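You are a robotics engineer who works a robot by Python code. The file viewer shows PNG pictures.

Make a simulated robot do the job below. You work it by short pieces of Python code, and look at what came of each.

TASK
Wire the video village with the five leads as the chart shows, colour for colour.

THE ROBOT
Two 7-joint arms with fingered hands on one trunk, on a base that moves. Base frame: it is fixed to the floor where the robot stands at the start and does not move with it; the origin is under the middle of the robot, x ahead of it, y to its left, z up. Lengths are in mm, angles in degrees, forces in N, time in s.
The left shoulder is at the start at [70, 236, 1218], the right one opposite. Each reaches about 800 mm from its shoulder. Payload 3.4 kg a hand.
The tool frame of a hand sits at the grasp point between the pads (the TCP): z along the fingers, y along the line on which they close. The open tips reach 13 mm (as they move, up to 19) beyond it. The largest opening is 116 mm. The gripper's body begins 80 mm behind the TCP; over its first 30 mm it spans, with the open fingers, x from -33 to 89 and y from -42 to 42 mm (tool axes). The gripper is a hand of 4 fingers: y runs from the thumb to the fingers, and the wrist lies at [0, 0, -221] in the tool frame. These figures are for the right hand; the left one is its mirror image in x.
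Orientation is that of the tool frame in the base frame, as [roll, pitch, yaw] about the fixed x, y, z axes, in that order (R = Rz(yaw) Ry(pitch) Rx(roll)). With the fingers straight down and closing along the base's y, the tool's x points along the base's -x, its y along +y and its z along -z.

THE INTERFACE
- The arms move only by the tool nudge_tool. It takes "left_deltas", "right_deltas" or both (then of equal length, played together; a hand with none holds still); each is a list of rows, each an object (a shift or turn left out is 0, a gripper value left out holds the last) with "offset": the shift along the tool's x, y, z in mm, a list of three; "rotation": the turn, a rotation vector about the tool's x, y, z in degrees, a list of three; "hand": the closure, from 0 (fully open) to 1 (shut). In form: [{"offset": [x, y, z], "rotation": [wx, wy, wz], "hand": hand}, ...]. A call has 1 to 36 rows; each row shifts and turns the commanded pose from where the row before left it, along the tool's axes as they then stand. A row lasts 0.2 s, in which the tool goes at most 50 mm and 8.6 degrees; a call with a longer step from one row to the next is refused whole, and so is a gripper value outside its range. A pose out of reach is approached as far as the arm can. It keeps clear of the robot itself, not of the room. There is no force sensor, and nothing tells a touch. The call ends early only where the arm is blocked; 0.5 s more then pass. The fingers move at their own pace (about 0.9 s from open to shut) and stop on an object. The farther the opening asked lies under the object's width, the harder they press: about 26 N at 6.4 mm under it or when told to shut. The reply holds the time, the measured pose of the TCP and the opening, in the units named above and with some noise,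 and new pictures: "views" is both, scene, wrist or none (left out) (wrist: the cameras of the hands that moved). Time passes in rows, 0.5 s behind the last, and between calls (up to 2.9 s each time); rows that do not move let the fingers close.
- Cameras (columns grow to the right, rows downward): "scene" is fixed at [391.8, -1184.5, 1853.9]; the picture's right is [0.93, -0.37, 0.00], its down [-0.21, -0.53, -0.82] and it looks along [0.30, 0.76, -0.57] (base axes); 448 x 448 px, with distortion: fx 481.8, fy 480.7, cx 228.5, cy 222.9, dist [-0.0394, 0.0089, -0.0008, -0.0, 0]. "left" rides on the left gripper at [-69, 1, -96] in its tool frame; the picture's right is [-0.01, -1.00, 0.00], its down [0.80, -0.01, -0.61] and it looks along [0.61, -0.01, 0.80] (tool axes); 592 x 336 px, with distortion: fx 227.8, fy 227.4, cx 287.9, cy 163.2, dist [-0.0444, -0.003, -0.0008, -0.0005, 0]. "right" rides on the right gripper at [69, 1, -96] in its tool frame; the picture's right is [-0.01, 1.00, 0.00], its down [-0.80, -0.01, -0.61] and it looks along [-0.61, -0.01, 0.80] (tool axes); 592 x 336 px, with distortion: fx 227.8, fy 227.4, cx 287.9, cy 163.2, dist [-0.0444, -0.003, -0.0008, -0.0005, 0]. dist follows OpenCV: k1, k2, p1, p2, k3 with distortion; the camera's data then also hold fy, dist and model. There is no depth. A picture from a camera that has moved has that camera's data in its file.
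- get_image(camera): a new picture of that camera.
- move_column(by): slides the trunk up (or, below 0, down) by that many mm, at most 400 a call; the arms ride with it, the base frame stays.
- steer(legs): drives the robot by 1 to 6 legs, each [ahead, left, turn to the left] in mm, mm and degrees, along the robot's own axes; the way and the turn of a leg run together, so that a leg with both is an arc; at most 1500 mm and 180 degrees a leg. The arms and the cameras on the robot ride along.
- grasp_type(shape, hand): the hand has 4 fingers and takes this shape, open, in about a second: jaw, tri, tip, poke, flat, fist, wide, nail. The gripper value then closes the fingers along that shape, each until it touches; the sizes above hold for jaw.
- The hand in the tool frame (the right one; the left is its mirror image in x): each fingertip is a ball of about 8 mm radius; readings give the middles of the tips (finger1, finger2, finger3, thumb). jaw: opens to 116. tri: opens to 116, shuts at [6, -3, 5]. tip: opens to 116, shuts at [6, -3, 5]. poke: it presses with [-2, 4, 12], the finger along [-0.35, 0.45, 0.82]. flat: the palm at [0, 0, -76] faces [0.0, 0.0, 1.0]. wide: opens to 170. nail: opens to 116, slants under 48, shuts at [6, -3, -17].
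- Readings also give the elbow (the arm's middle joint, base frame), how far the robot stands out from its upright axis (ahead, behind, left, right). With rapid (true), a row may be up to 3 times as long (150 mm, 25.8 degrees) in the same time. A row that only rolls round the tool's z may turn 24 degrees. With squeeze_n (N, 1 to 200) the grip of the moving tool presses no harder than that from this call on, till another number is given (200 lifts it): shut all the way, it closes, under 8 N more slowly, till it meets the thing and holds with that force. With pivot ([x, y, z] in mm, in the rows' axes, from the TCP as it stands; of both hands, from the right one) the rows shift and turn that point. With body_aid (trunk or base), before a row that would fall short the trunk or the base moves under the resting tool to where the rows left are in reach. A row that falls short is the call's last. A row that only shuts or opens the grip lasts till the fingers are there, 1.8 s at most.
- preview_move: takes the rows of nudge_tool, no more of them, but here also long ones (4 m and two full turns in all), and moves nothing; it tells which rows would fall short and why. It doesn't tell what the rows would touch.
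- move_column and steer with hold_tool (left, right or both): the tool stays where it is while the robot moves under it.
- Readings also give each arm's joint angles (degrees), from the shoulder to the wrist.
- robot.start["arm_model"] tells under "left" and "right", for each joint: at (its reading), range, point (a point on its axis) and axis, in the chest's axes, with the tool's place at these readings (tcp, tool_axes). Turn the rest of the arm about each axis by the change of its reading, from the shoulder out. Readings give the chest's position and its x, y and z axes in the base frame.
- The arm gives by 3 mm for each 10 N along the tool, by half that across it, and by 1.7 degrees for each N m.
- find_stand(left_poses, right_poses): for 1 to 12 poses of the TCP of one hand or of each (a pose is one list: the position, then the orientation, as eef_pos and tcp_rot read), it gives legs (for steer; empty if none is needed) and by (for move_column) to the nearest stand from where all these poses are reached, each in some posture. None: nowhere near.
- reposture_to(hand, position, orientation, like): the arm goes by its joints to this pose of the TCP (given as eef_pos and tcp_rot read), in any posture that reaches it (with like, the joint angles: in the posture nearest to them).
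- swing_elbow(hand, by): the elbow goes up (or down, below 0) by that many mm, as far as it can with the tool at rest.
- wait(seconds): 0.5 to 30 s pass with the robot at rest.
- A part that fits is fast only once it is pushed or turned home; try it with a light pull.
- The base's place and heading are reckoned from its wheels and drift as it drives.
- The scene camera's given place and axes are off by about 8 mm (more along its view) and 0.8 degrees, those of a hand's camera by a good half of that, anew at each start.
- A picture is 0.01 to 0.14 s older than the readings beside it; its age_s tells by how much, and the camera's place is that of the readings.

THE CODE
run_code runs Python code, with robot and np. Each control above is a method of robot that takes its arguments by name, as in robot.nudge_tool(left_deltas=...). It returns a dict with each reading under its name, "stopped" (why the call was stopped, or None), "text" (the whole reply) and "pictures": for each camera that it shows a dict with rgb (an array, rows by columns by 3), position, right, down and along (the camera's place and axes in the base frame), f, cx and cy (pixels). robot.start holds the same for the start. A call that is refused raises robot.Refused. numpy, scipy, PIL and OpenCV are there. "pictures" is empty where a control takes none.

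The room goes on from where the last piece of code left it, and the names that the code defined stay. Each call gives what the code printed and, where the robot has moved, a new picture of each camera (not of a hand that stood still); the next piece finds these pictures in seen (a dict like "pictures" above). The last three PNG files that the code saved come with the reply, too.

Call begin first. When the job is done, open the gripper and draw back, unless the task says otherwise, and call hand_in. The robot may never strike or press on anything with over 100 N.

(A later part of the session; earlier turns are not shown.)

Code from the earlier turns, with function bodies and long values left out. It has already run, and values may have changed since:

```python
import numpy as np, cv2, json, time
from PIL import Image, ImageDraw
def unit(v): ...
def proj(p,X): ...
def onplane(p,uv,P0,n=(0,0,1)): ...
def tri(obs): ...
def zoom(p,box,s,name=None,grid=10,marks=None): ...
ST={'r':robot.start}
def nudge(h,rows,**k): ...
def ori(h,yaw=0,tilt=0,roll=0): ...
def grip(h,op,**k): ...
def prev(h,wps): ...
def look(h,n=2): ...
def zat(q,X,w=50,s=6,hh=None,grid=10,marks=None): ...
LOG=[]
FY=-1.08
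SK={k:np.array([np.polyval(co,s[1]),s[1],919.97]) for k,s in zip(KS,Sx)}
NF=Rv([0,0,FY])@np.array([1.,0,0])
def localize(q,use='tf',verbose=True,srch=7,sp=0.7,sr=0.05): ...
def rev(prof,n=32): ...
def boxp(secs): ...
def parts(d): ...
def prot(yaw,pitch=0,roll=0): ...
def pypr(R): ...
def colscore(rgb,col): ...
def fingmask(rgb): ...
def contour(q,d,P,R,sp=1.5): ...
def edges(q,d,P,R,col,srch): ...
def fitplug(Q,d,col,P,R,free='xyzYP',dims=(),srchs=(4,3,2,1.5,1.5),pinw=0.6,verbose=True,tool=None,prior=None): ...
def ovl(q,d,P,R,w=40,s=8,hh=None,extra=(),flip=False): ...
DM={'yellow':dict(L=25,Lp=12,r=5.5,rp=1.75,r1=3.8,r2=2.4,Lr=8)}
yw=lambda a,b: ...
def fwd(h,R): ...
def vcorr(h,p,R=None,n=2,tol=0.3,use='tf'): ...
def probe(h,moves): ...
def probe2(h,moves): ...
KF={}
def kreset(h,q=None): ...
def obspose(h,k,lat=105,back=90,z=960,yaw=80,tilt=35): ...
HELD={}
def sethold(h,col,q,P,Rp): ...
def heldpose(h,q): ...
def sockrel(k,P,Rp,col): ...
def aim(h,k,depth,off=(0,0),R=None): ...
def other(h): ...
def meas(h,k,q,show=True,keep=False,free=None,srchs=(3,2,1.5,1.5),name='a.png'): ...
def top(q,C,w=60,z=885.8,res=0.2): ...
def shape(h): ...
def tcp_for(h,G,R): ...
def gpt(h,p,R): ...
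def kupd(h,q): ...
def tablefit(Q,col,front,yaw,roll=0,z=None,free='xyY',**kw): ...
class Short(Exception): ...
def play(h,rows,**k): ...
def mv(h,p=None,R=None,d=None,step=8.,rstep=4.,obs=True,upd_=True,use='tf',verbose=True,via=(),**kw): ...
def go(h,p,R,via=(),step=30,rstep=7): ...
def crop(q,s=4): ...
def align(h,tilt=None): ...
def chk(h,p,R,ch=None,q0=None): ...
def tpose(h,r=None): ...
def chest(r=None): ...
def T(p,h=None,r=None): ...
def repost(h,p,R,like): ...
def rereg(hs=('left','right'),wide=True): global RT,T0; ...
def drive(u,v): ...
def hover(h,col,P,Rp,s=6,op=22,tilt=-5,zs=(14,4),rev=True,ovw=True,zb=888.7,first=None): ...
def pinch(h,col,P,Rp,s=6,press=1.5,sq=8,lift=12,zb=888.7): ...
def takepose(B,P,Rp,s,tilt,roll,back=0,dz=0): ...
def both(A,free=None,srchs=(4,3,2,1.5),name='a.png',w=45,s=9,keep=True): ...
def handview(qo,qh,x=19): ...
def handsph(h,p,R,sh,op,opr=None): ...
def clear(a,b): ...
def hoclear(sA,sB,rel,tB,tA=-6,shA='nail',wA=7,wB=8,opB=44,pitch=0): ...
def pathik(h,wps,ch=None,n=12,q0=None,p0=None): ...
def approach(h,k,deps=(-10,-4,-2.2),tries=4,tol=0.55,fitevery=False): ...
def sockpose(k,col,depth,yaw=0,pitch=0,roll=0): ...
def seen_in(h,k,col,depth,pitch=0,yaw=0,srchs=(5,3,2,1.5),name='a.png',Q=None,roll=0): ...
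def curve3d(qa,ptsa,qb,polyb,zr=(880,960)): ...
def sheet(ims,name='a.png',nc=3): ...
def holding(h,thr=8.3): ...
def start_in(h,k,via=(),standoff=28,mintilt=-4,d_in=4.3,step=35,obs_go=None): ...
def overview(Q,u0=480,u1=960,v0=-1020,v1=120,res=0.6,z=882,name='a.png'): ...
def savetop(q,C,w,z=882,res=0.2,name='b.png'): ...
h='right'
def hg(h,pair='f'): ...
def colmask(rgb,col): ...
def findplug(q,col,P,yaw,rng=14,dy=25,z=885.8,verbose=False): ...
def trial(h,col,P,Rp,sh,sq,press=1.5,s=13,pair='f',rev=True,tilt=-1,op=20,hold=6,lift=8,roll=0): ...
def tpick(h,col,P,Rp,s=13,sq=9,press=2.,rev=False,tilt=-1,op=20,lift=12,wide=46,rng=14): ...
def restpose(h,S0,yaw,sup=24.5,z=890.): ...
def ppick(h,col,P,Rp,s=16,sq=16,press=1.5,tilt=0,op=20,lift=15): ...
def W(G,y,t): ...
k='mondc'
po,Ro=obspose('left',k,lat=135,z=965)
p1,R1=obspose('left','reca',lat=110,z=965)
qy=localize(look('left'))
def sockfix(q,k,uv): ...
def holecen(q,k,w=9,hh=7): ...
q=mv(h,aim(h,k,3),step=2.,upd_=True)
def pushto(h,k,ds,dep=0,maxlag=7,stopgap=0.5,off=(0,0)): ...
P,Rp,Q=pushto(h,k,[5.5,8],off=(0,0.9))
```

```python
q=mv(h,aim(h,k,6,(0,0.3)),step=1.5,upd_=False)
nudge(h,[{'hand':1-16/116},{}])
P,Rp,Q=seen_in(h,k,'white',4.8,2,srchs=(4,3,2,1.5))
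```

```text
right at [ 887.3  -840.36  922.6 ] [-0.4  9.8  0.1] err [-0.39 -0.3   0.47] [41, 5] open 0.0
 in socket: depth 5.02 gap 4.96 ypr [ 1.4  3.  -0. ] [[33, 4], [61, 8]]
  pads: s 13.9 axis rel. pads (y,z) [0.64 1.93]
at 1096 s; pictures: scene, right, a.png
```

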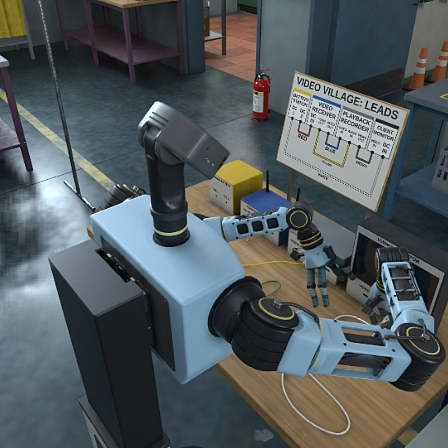

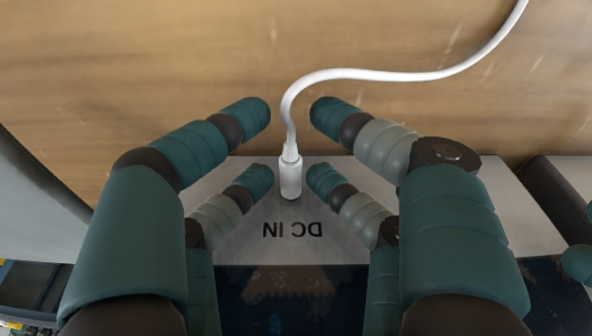

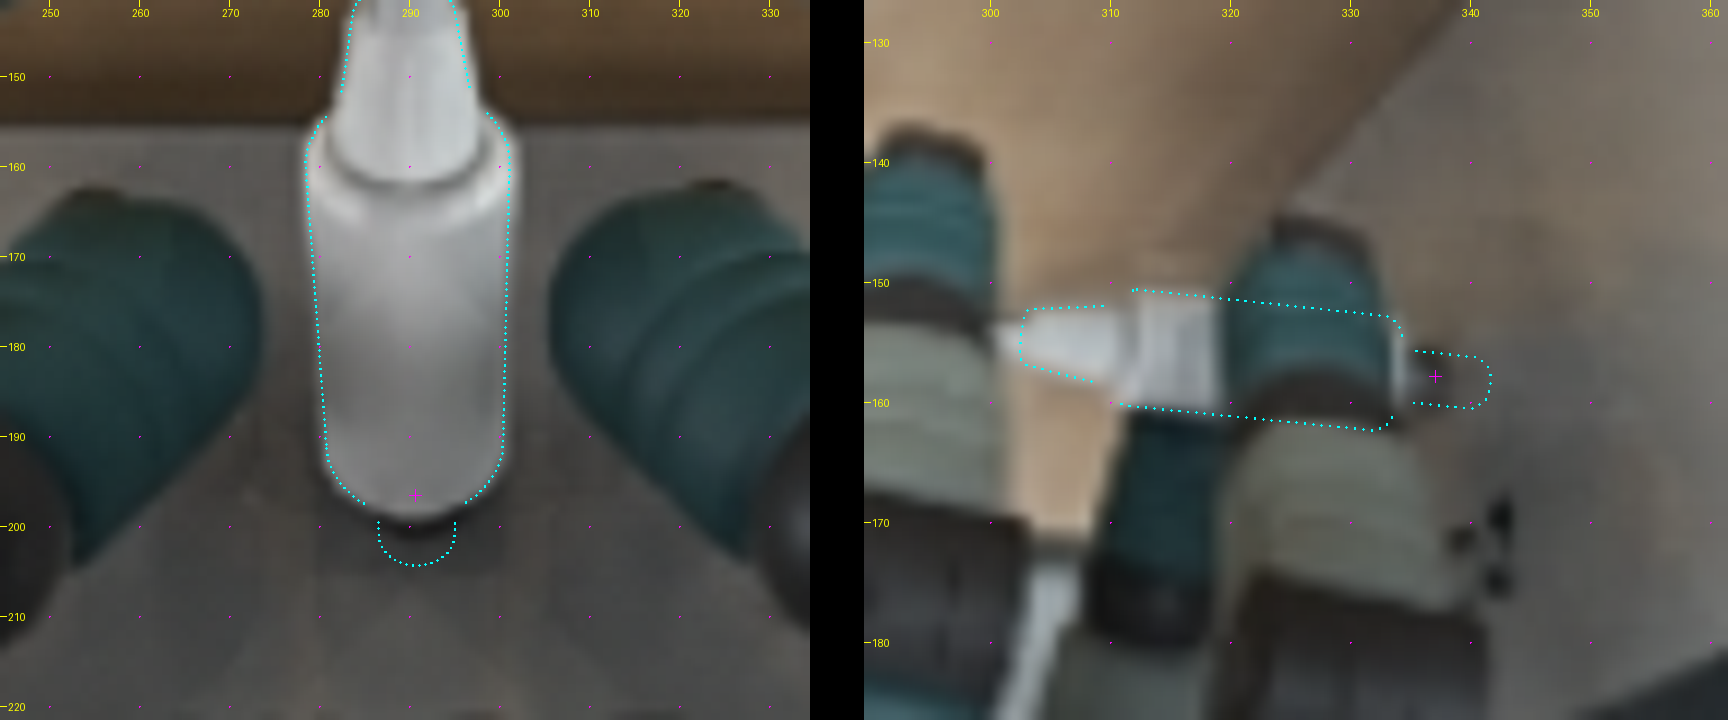

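```python
open('lib28.py','w').write('''
def regrip(h,k,col,P,Rp,s=19,tilt=17,op=22,low=0.5):
    if ST['r'][h+'_opening']<op-3: grip(h,op)
    a=pypr(Rp); R=ori(h,a[0],tilt+a[1]*0.7); G=P-Rp[:,0]*s-[0,0,low]; dep=sockrel(k,P,Rp,col)[0][0]
    q=mv(h,tcp_for(h,G,R),R,step=4,rstep=3)
    for i in range(3):
        e=q['tR'].T@(gpt(h,q['tp'],q['tR'])-G)
        if abs(e[2])<0.7 and abs(e[1])<1: break
        q=mv(h,tcp_for(h,G,KF[h]['R']),None,step=3)
    nudge(h,[{'hand':1.0},{},{}],squeeze_n=200)
    P,Rp,Q=seen_in(h,k,col,dep,a[1],a[0]-FY,srchs=(3,2,1.5)); sethold(h,col,Q[0],P,Rp); print(ST['r'][h+'_fingertips'])
    return P,Rp,Q
def release(h,k,col,op=30,pull=1.5,lift=(-15,0,60)):
    Lp=DM[col]['Lp']
    q=mv(h,aim(h,k,Lp-pull),step=1.5,upd_=False); seen_in(h,k,col,Lp-.2,0,Q=[q,localize(look(other(h)),verbose=False)],srchs=(3,2,1.5))
    mv(h,aim(h,k,Lp+0.3),step=1.5,obs=False); grip(h,op)
    mv(h,d=lift,step=10)
    return seen_in(h,k,col,Lp-.2,0,srchs=(3,2,1.5))
''')
exec(open('lib28.py').read())
P,Rp,Q=regrip(h,k,'white',P,Rp)
```

```text
right at [ 884.46 -839.54  915.53] [ 0.6 19.1  0.1] err [ 0.97  1.03 -0.52] [32, 3] open 21.7
right at [ 883.08 -840.14  916.6 ] [ 0.6 19.1  0.2] err [-0.41  0.5   0.56] [32, 4] open 21.7
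 in socket: depth 5.22 gap 4.78 ypr [ 0.2 -0.1  0. ] [[38, 3], [60, 8]]
  pads: s 19.42 axis rel. pads (y,z) [-0.24 -1.37]
[[19.2, 5.3, 3.3], [-19.2, 9.4, 4.5], [-18.4, -12.3, 4.9], [19.8, -4.4, 2.0]]
at 1100 s; pictures: scene, right, a.png
```

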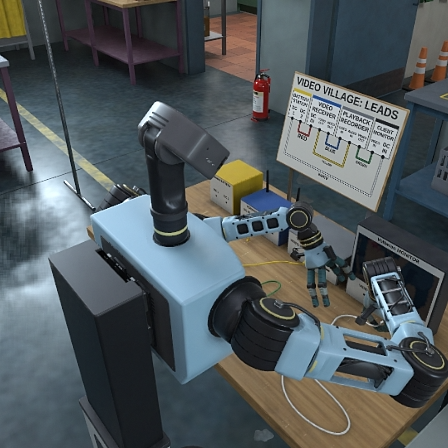

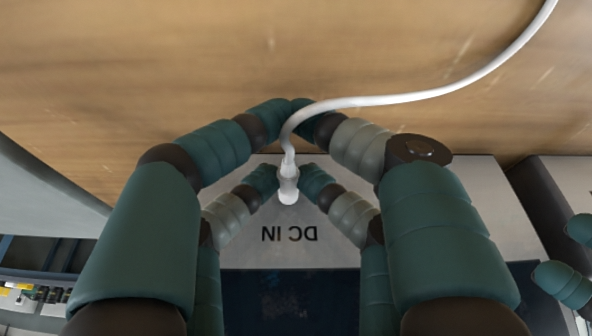

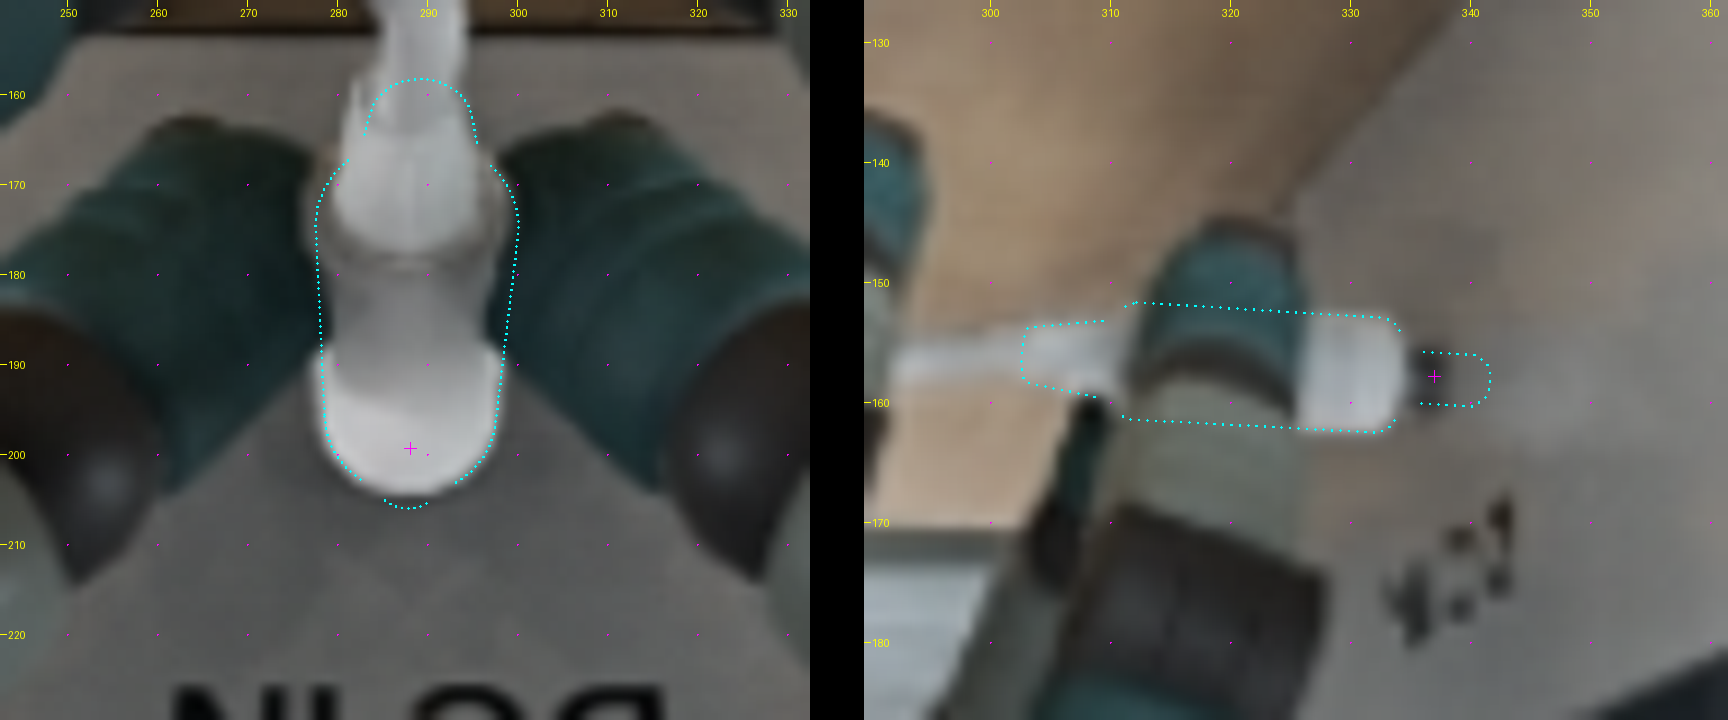

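```python
P,Rp,Q=pushto(h,k,[8,10,12,13.5,15],maxlag=6.5,stopgap=0.4)
```

```text
right at [ 883.69 -840.27  916.38] [ 0.6 19.   0.1] err [-2.32 -0.3   0.27] [39, 2] open 3.2
 in socket: depth 5.31 gap 4.69 ypr [ 0.4 -0.2  0. ] [[39, 2], [56, 7]]
  pads: s 19.04 axis rel. pads (y,z) [-0.19 -1.41]
right at [ 884.07 -840.33  916.47] [ 0.6 18.9  0.1] err [-3.95 -0.33  0.35] [39, 3] open 3.2
 in socket: depth 5.57 gap 4.43 ypr [ 0.7 -0.6 -0. ] [[39, 3], [59, 5]]
  pads: s 18.92 axis rel. pads (y,z) [-0.19 -1.45]
right at [ 887.07 -840.51  916.88] [ 0.7 18.9  0.1] err [-2.94 -0.46  0.76] [39, 5] open 3.2
 in socket: depth 7.76 gap 2.23 ypr [2.7 0.2 0. ] [[39, 5], [58, 7]]
  pads: s 18.11 axis rel. pads (y,z) [-0.6  -0.86]
right at [ 888.01 -840.52  916.98] [ 0.7 18.9  0. ] err [-3.51 -0.45  0.86] [36, 4] open 3.2
 in socket: depth 8.88 gap 1.11 ypr [2.6 0.3 0. ] [[36, 4], [57, 8]]
  pads: s 18.3 axis rel. pads (y,z) [-0.53 -0.72]
right at [ 888.56 -840.35  916.97] [ 0.7 18.9  0. ] err [-4.46 -0.24  0.86] [39, 4] open 3.2
 in socket: depth 9.42 gap 0.57 ypr [2.4 0.2 0. ] [[39, 4], [61, 7]]
  pads: s 18.3 axis rel. pads (y,z) [-0.58 -0.81]
[[19.2, 5.3, 3.3], [-19.2, 9.4, 4.5], [-18.8, -11.4, 4.8], [19.8, -4.4, 2.0]]
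at 1104 s; pictures: scene, right, a.png
```

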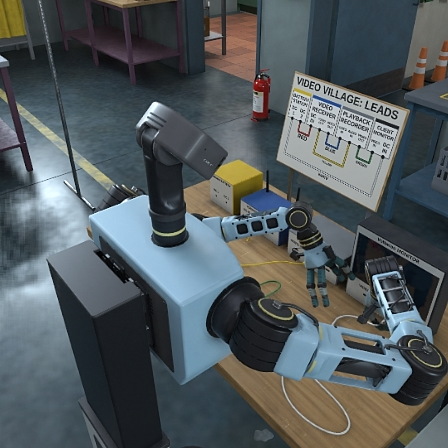

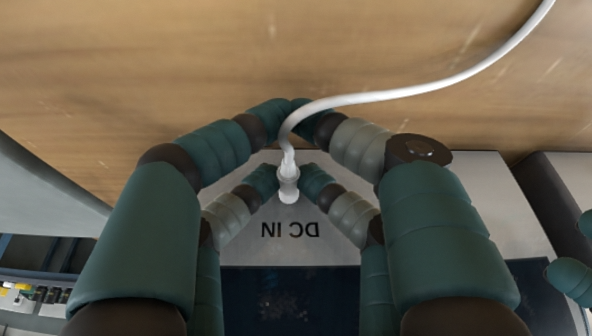

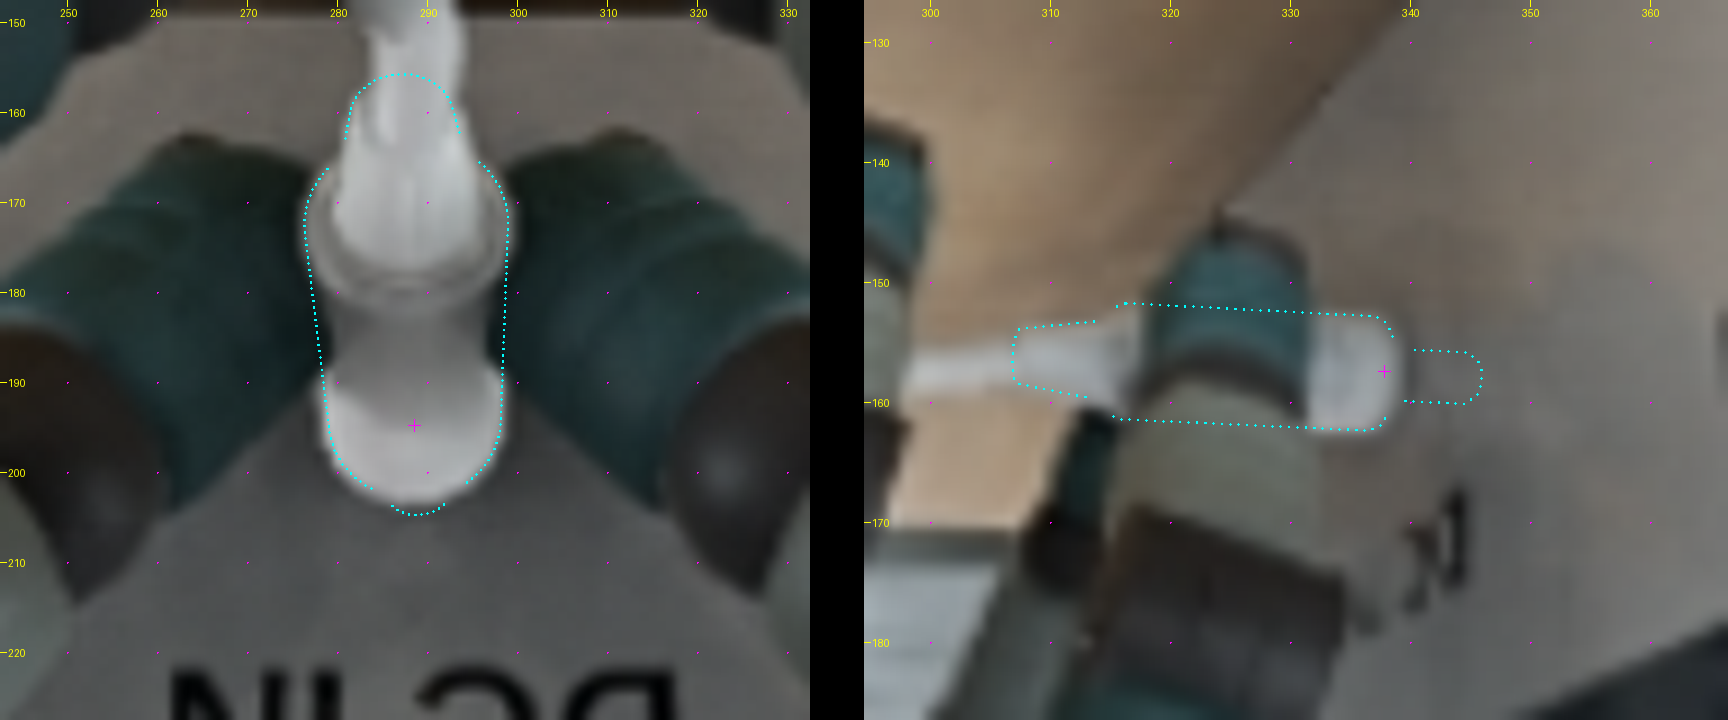

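```python
P,Rp,Q=pushto(h,k,[16.3],maxlag=6.5,stopgap=0.2)
sethold(h,'white',Q[0],P,Rp)
P,Rp,Q=release(h,k,'white',op=34,pull=1.8,lift=(-12,-6,55))
```

```text
right at [ 888.85 -840.46  916.83] [ 0.7 18.9  0.1] err [-5.46 -0.33  0.72] [36, 4] open 3.2
 in socket: depth 9.64 gap 0.36 ypr [1.7 0.2 0. ] [[36, 4], [55, 8]]
  pads: s 18.22 axis rel. pads (y,z) [-0.36 -0.97]
[[19.2, 5.3, 3.3], [-19.2, 9.4, 4.5], [-18.8, -11.4, 4.8], [19.8, -4.4, 2.0]]
right at [ 887.83 -840.25  916.74] [ 0.6 19.   0.1] err [0.41 0.27 0.48] [35, 2] open 3.2
 in socket: depth 10.39 gap -0.39 ypr [-0.5 -1.7  0. ] [[35, 2], [59, 8]]
  pads: s 19.96 axis rel. pads (y,z) [ 0.14 -1.47]
right at [ 876.56 -847.5   970.88] [ 0.5 19.2  0.1] err [-0.97 -0.94 -0.37] [57, 3] open 35.3
 in socket: depth 8.99 gap 1.01 ypr [ 1.5 -0.4  0. ] [[58, 3], [61, 9]]
  pads: s 30.33 axis rel. pads (y,z) [ 6.56 49.92]
at 1109 s; pictures: scene, right, a.png
```

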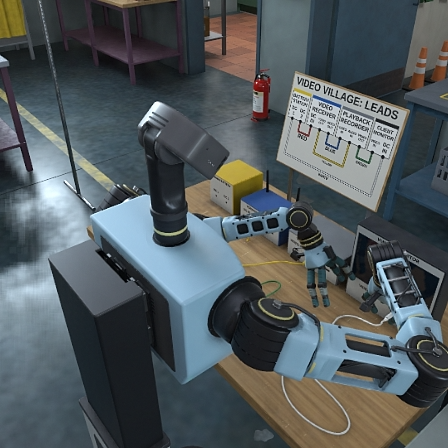

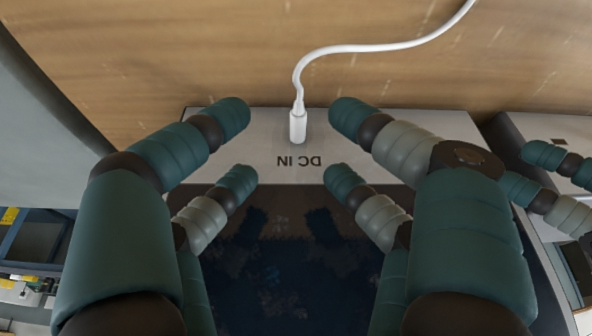

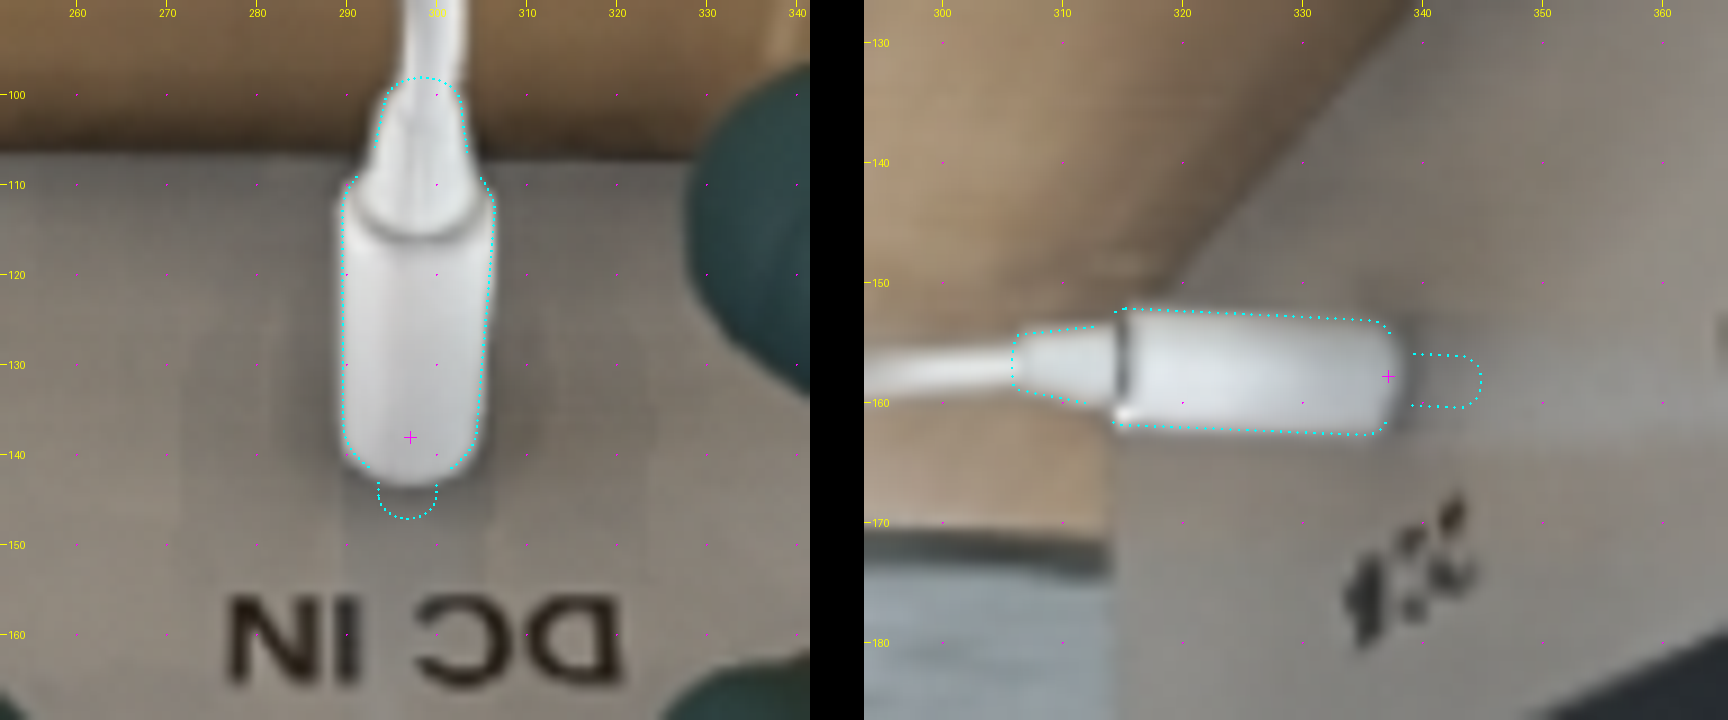

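```python
go('left',[780,-480,1020],ori('left',-30,10),via=[([810,-690,1010],ori('left',-75,25))])
go('right',[800,-830,1030],ori('right',0,0)); grip('right',116)
drive(225,-600)
go('right',[760,-780,1060],ori('right',0,-15)); qr=localize(look('right'))
go('left',[650,-440,1050],ori('left',0,-15)); ql=localize(look('left'))
overview([ql,qr],v1=-150,res=0.5)
```

```text
left p [ 778.  -481.  1022.8] ytr [-30.   10.    0.1] open 116.0 q [48.8, 46.4, -45.9, 119.4, 65.4, -103.6, -62.7] elb [ 575. -231. 1137.] chest [ 335. -650. 1253.] t 1111.9
right p [ 800.7 -830.4 1030.8] ytr [-0.  -0.  -0.2] open 35.3 q [74.1, 44.8, -70.8, 104.0, 80.5, -100.3, -34.1] elb [  608. -1061.  1204.] chest [ 334. -650. 1254.] t 1113.4
 reg left [ 1.86  0.13 -0.17 -0.09 -0.01  0.03] [95, 11] 0.06
 reg right [ 2.47  0.35  0.06  0.03 -0.05  0.04] [131, 12] 0.06
 reg left [-0.25 -0.1  -0.16 -0.09 -0.01 -0.  ] [95, 11] 0.07
 reg right [ 0.11  0.19  0.02  0.03 -0.06  0.  ] [131, 12] 0.07
chest [ 227.3 -599.5 1254.1] yaw -0.52
right p [ 758.2 -783.6 1059.7] ytr [  0.1 -15.2   0.1] open 115.6 q [84.8, 25.6, -76.1, 62.1, 89.5, -110.2, -53.1] elb [ 556. -934. 1237.] chest [ 228. -600. 1255.] t 1118.3
loc right [-0.62  1.03 -0.19  0.02  0.03  0.02] [167, 7] 0.06 tcp [ 758.23 -783.16 1059.75] [  0.05 -15.19   0.17]
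left p [ 650.2 -440.  1050. ] ytr [ -0.1 -15.4   0. ] open 116.0 q [73.8, 40.6, -67.5, 100.0, 93.1, -111.5, -29.7] elb [ 517. -210. 1196.] chest [ 229. -600. 1251.] t 1119.9
loc left [-0.28 -0.08  0.56 -0.05 -0.09  0.  ] [106, 0] 0.07 tcp [ 650.56 -439.54 1050.2 ] [ -0.05 -15.26  -0.03]
at 1120 s; pictures: scene, right, left, a.png
```

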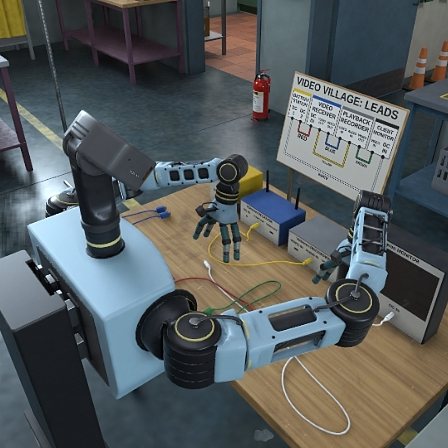

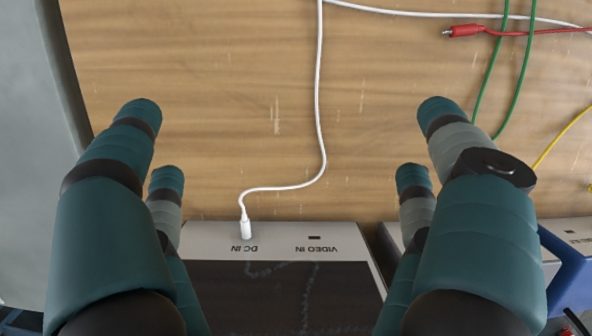

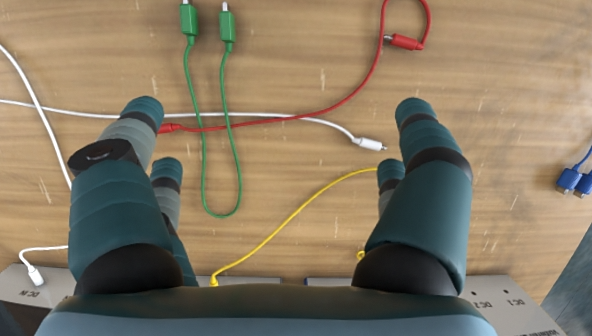

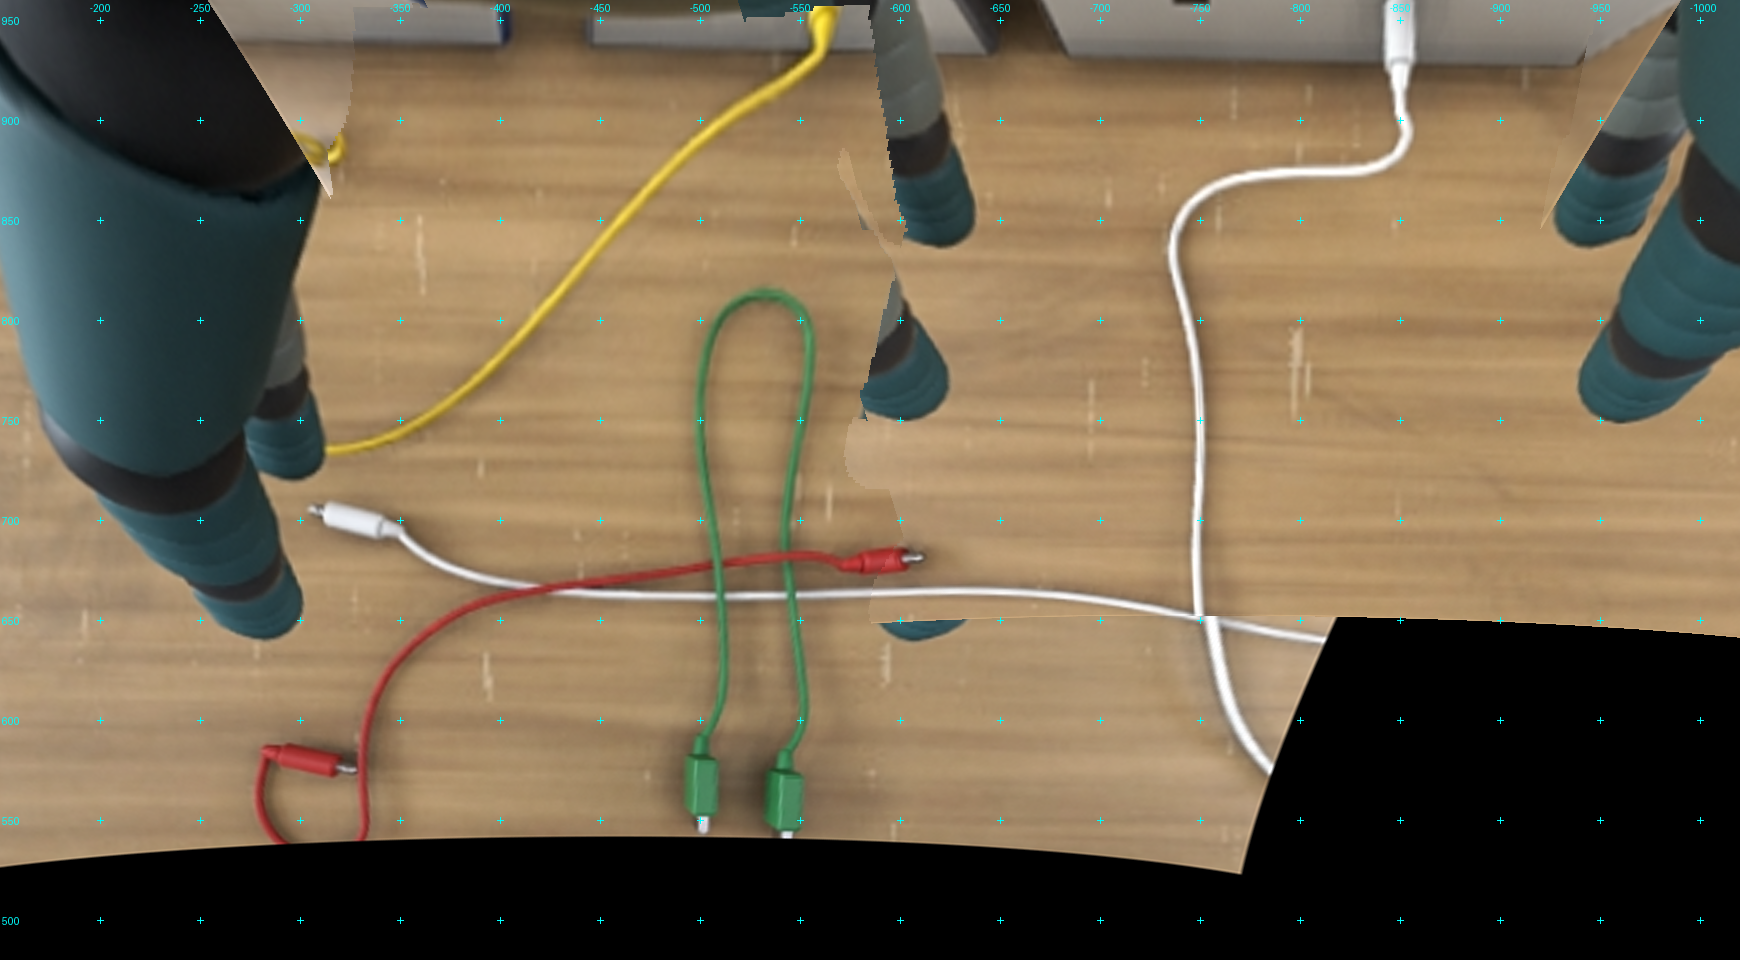

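```python
go('left',[700,-300,1040],ori('left',0,0))
h='right'
wp=[(np.array([640,-640,1000.]),ori(h,10,0)),(np.array([535,-520,930.]),ori(h,10,22))]
prev(h,wp); print(pathik(h,wp))
go(h,*wp[1],via=wp[:1]); qa=localize(look(h,4))
go(h,[560,-560,935],ori(h,80,10),via=[([560,-545,950],ori(h,45,10))]); qb=localize(look(h,4))
go(h,[565,-480,935],ori(h,-80,0),via=[([570,-520,960],ori(h,0,0))]); qc=localize(look(h,4))
C=[555,-520,890]
sheet([zat(x,C,60,5,60) for x in (qa,qb,qc)],'a.png')
```

```text
left p [ 699.2 -300.7 1039.2] ytr [0.3 0.2 0.2] open 116.0 q [75.4, 63.4, -71.2, 103.3, 84.6, -96.8, -50.7] elb [ 446. -134. 1228.] chest [ 228. -599. 1256.] t 1122.4
every row is in reach
right fingertips at the last pose, as now bent (base frame): [[626.0, -285.0, 918.0], [657.0, -269.0, 932.0], [717.0, -387.0, 932.0], [685.0, -403.0, 918.0]]
{'q': array([  82.,   -0., -108.,  114.,   54.,  -84.,   21.]), 'marg': np.float64(9.0), 'err': np.float64(0.0), 'dq': np.float64(6.0), 'j6min': np.float64(80.0), 'j4min': np.float64(68.0)}
right p [ 542.5 -518.6  932.2] ytr [ 9.8 22.   0. ] open 115.6 q [73.2, 2.2, -101.8, 113.7, 48.2, -91.1, 14.2] elb [ 556. -825. 1169.] chest [ 229. -598. 1254.] t 1126.4
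loc right [-0.42  0.51 -0.14  0.    0.02  0.05] [29, 0] 0.12 tcp [ 541.56 -518.37  931.5 ] [ 9.82 21.91  0.08]
right p [ 557.1 -558.3  932. ] ytr [80.1  9.8  0. ] open 115.6 q [81.0, 18.1, -101.1, 113.7, 73.2, -71.3, -72.4] elb [ 559. -897. 1205.] chest [ 227. -598. 1254.] t 1129.1
loc right [ 0.5   0.    0.02 -0.    0.02 -0.  ] [26, 0] 0.15 tcp [ 556.86 -558.94  931.45] [80.11  9.9   0.03]
right p [ 564.  -480.6  935.5] ytr [-80.4   0.1   0. ] open 115.6 q [71.4, -5.0, -91.1, 88.1, 71.3, -89.8, 83.1] elb [ 551. -788. 1171.] chest [ 228. -597. 1255.] t 1134.4
loc right [-0.58  0.33  0.08  0.01 -0.03  0.02] [46, 0] 0.12 tcp [ 563.71 -480.19  935.78] [-80.37   0.05   0.01]
at 1134 s; pictures: scene, right, left, a.png
```

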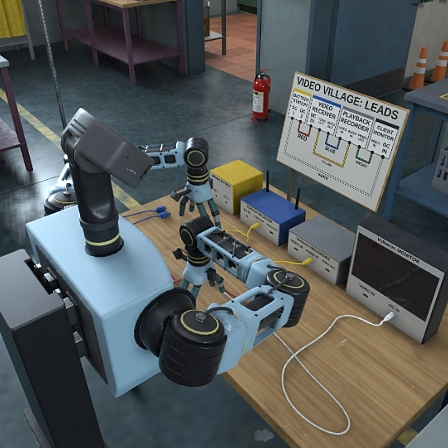

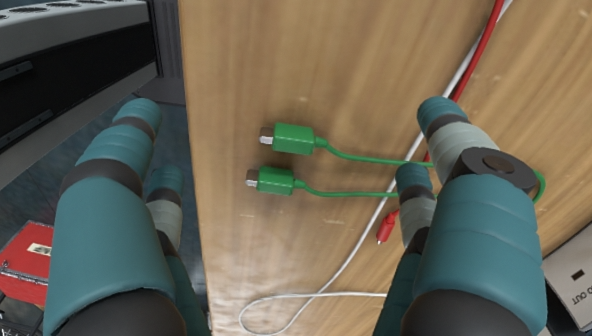

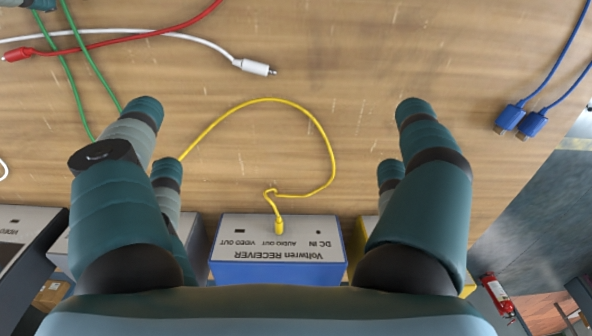

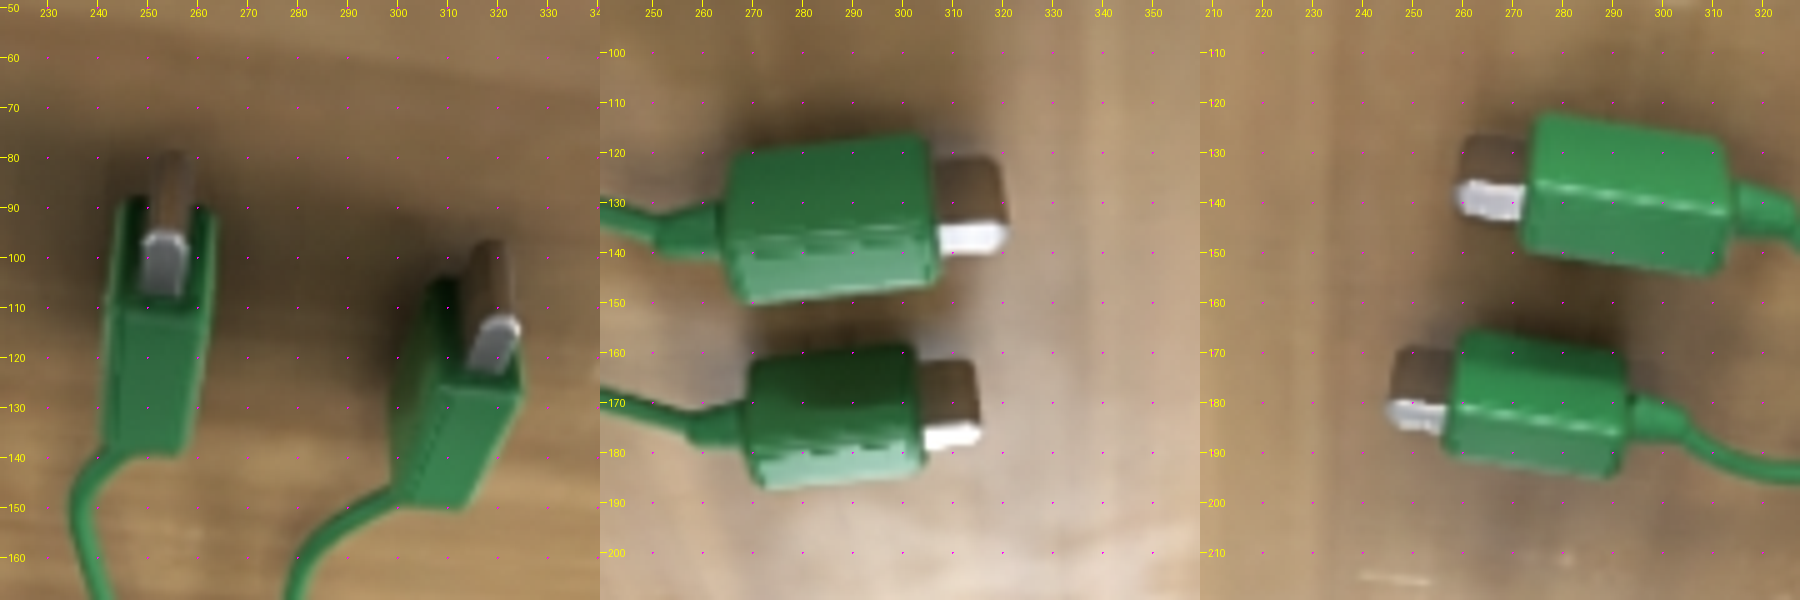

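```python
F,e1=tri([(qa,(315,115)),(qb,(303,171)),(qc,(273.5,137))]); Bk,e2=tri([(qb,(269,174)),(qc,(314,141))]); print(F,e1,Bk,e2)
DM['green']=dict(L=27,Lp=9.5,w=10.,t=5.5,wp=7,tp=2.25,r1=4.1,r2=2.7,Lr=9.5)
PG,RG,dd=fitplug([qa,qb,qc],DM['green'],'green',F,prot(179,0,90),free='xyzYPR',dims=('L','w','t'),srchs=(5,4,3,2,1.5,1.5),pinw=0.0)
PG2,RG2,dd2=fitplug([qa,qb,qc],dd,'green',F+[-6,-39,0],prot(179,0,90),free='xyzYPR',dims=('L','w','t'),srchs=(5,4,3,2,1.5,1.5),pinw=0.0)
sheet([ovl(x,dd,PG,RG,40,8,35) for x in (qa,qb,qc)]+[ovl(x,dd2,PG2,RG2,40,8,35) for x in (qa,qb,qc)],'a.png')
```

```text
[ 556.26 -498.74  891.09] [0.56, 0.3, 0.46] [ 584.15 -498.38  889.95] [0.48, 0.56]
plug [ 556.15 -497.91  890.51] [178.8   0.1  90.2] tip [ 546.66 -497.71  890.53] n [51, 85, 107] res 0.16 sd [0.07 0.04 0.06 0.15 0.19 0.22 0.08 0.06 0.04] {'L': np.float64(26.78), 'w': np.float64(9.88), 't': np.float64(5.77)}
plug [ 548.99 -537.62  890.46] [177.4   0.1  90.6] tip [ 539.5  -537.18  890.49] n [76, 95, 91] res 0.17 sd [0.05 0.03 0.06 0.11 0.19 0.18 0.07 0.04 0.02] {'L': np.float64(26.69), 'w': np.float64(9.62), 't': np.float64(5.99)}
at 1134 s; pictures: a.png
```

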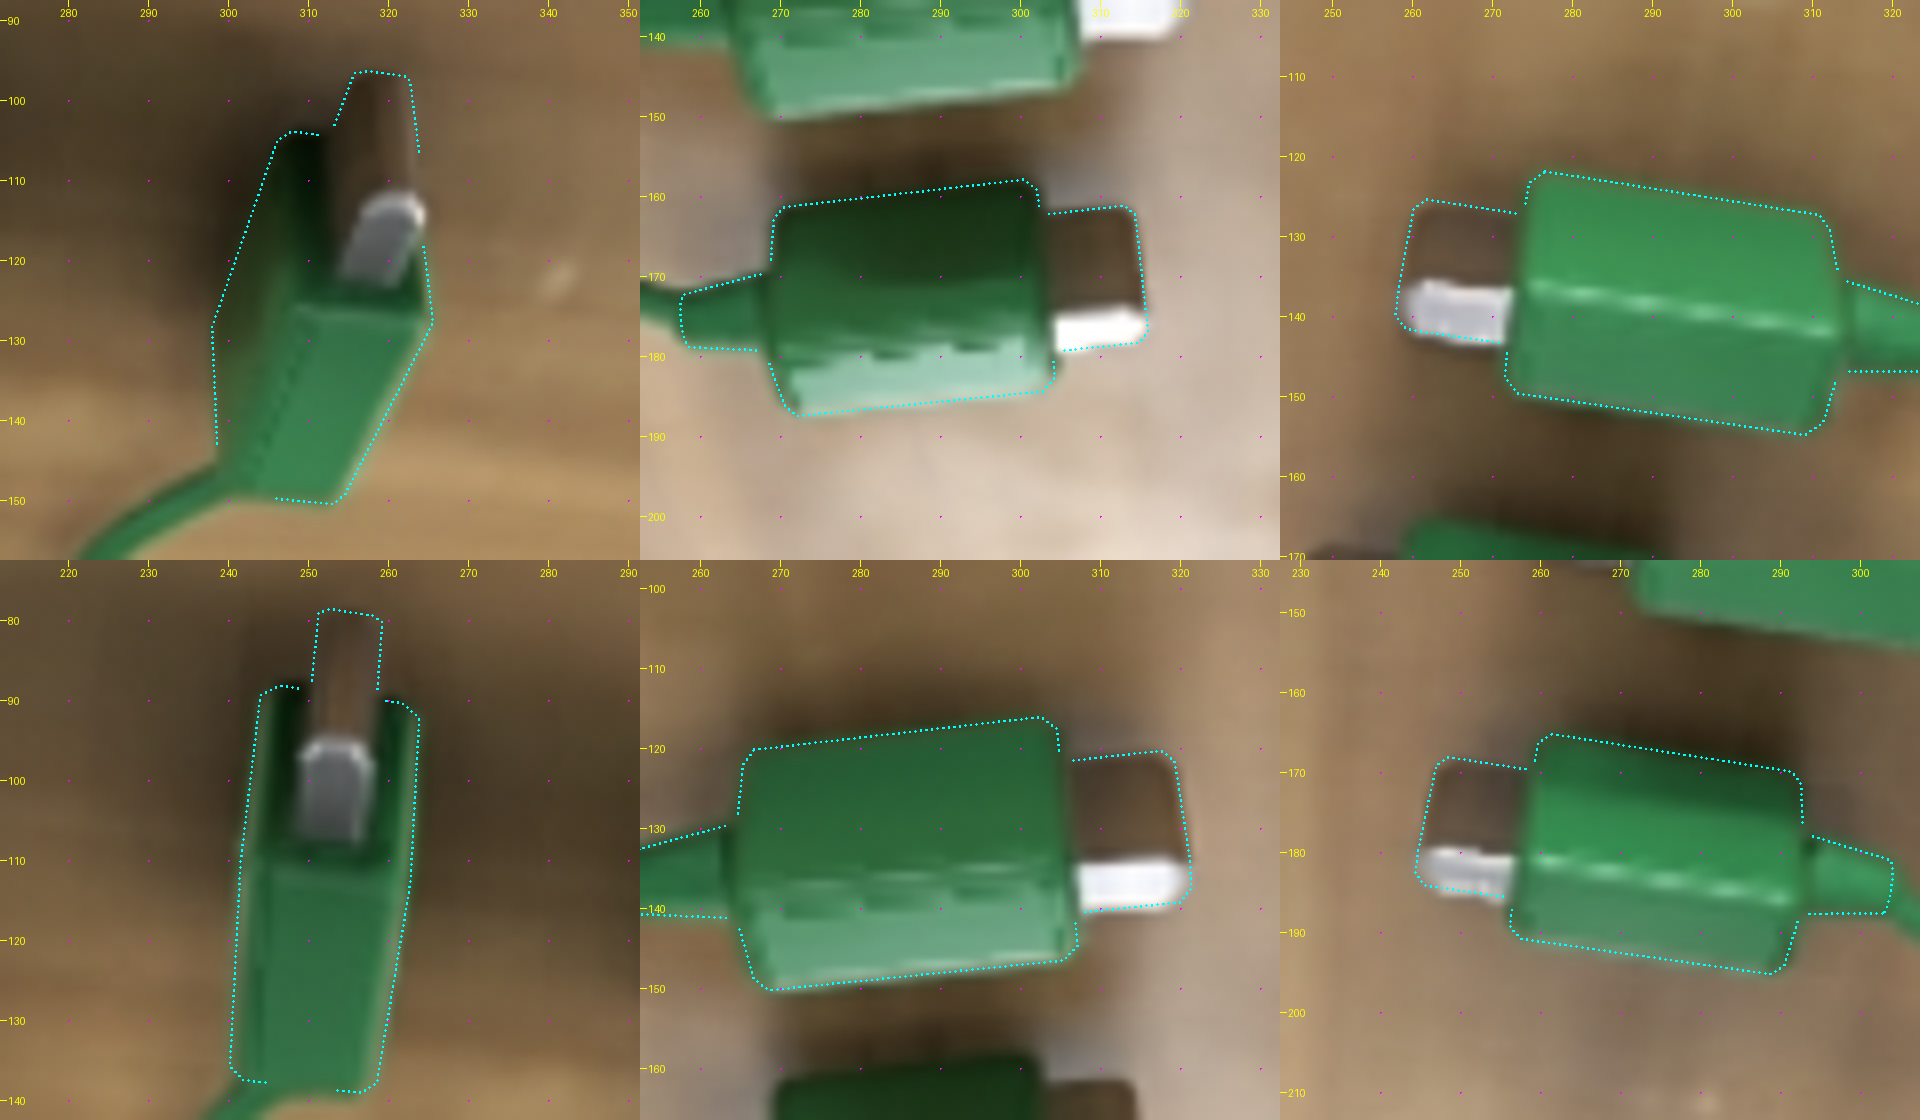

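```python
DM['green']=dict(L=26.8,Lp=9.5,w=9.8,t=5.9,wp=7,tp=2.25,r1=4.1,r2=2.7,Lr=9.5); DM['blue']=dict(DM['green'])
open('lib29.py','w').write('''
def topple(h,col,P,Rp,side,hyaw,op=64,zc=15,s=13,tilt=-6,amax=52):
    # side: unit horizontal vector toward which the plug falls
    side=unit(side); R=ori(h,hyaw,tilt); C=P-Rp[:,0]*s; piv=C+side*6; piv[2]=880
    grip(h,op,squeeze_n=200); half=op/2+8
    def tcp(x,z): return tcp_for(h,piv+side*(x+half)+[0,0,z],R)
    q=mv(h,tcp(-25,zc+25),R,step=15,rstep=6); q=mv(h,tcp(-25,zc),None,step=6)
    r=np.hypot(20,zc); a0=np.arctan2(zc,-20)
    pts=[tcp(-21.5,zc)]+[tcp(r*np.cos(a0-a),r*np.sin(a0-a)) for a in np.radians(np.linspace(0,amax,9))]
    q=mv(h,pts[-1],None,via=[(p,KF[h]['R']) for p in pts[:-1]],step=3)
    return mv(h,d=[0,0,14]+side*-6)
''')
exec(open('lib29.py').read())
R=ori(h,-1,-6); go(h,[552,-482,945],R); q=localize(look(h)); kreset(h,q)
q=topple(h,'green',PG,RG,[0,1,0],-1)
savetop(q,[570,-505],55,886,0.12,'b.png')
```

```text
right p [ 553.1 -482.7  944.5] ytr [-0.4 -5.9  0.3] open 115.6 q [75.3, -4.5, -92.2, 87.2, 81.1, -87.7, 2.0] elb [ 558. -790. 1182.] chest [ 228. -599. 1252.] t 1137.3
loc right [ 0.46  0.63 -0.34  0.02  0.01 -0.05] [74, 0] 0.07 tcp [ 552.95 -482.    943.83] [-0.57 -5.83  0.29]
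right at [ 549.58 -475.58  925.07] [-1.  -6.1  0. ] err [-1.12  1.27 -1.19] [67, 0] open 63.0
right at [ 551.44 -478.43  902.83] [-1.1 -6.1  0. ] err [ 0.73 -1.58  1.57] [55, 0] open 63.0
right at [ 550.12 -452.58  911.4 ] [-1.  -6.1 -0. ] err [-0.59 -0.23  0.14] [58, 0] open 63.0
right at [ 550.81 -457.5   926.28] [-1.1 -6.   0.1] err [0.54 1.03 0.92] [68, 0] open 63.0
at 1145 s; pictures: scene, right, b.png
```

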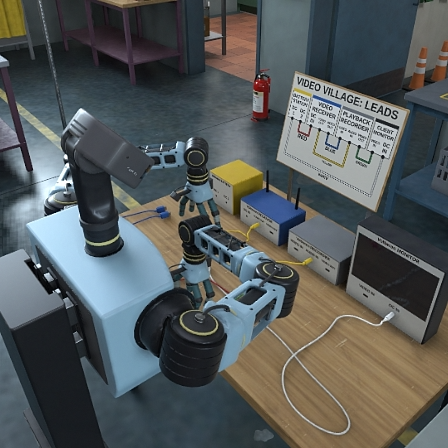

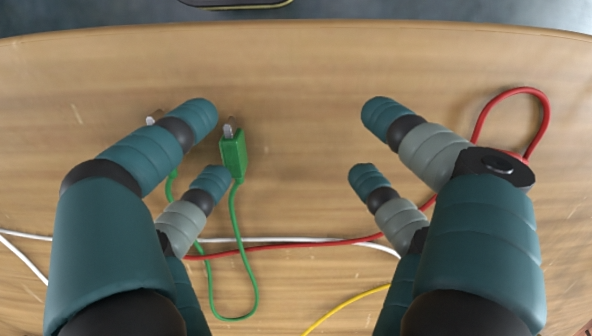

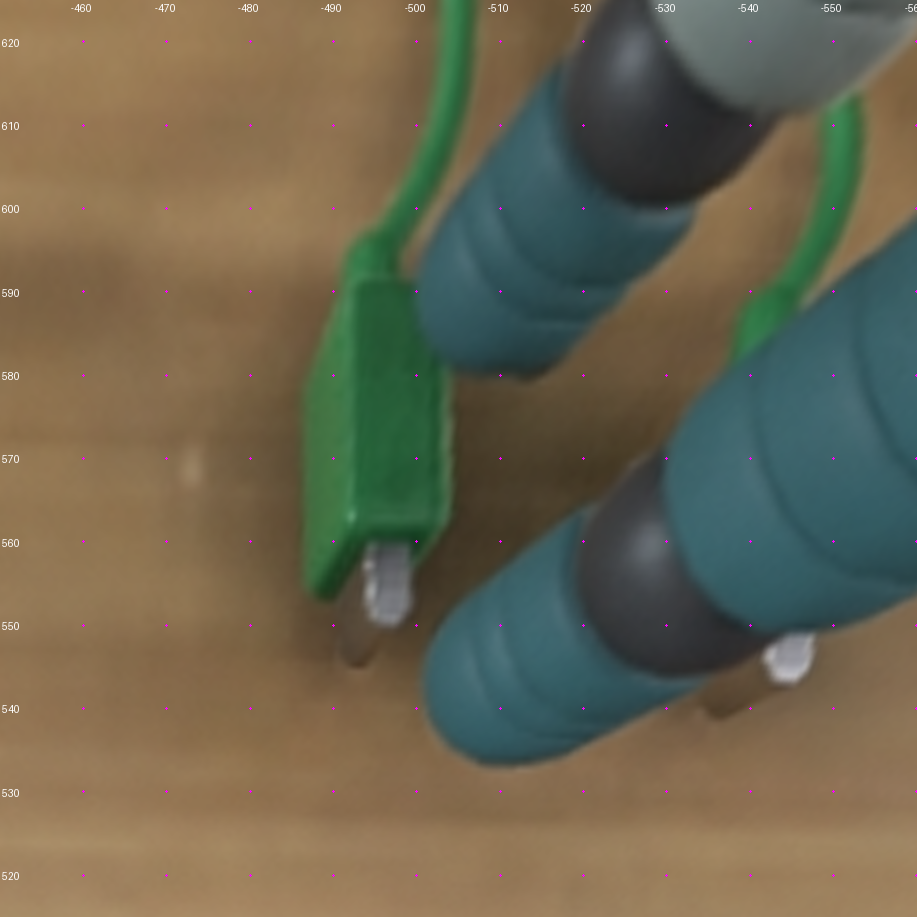

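```python
sheet([zat(x,[570,-490,890],55,8,55) for x in LOG[-3:-1]],'a.png')
```

```text
at 1145 s; pictures: a.png
```

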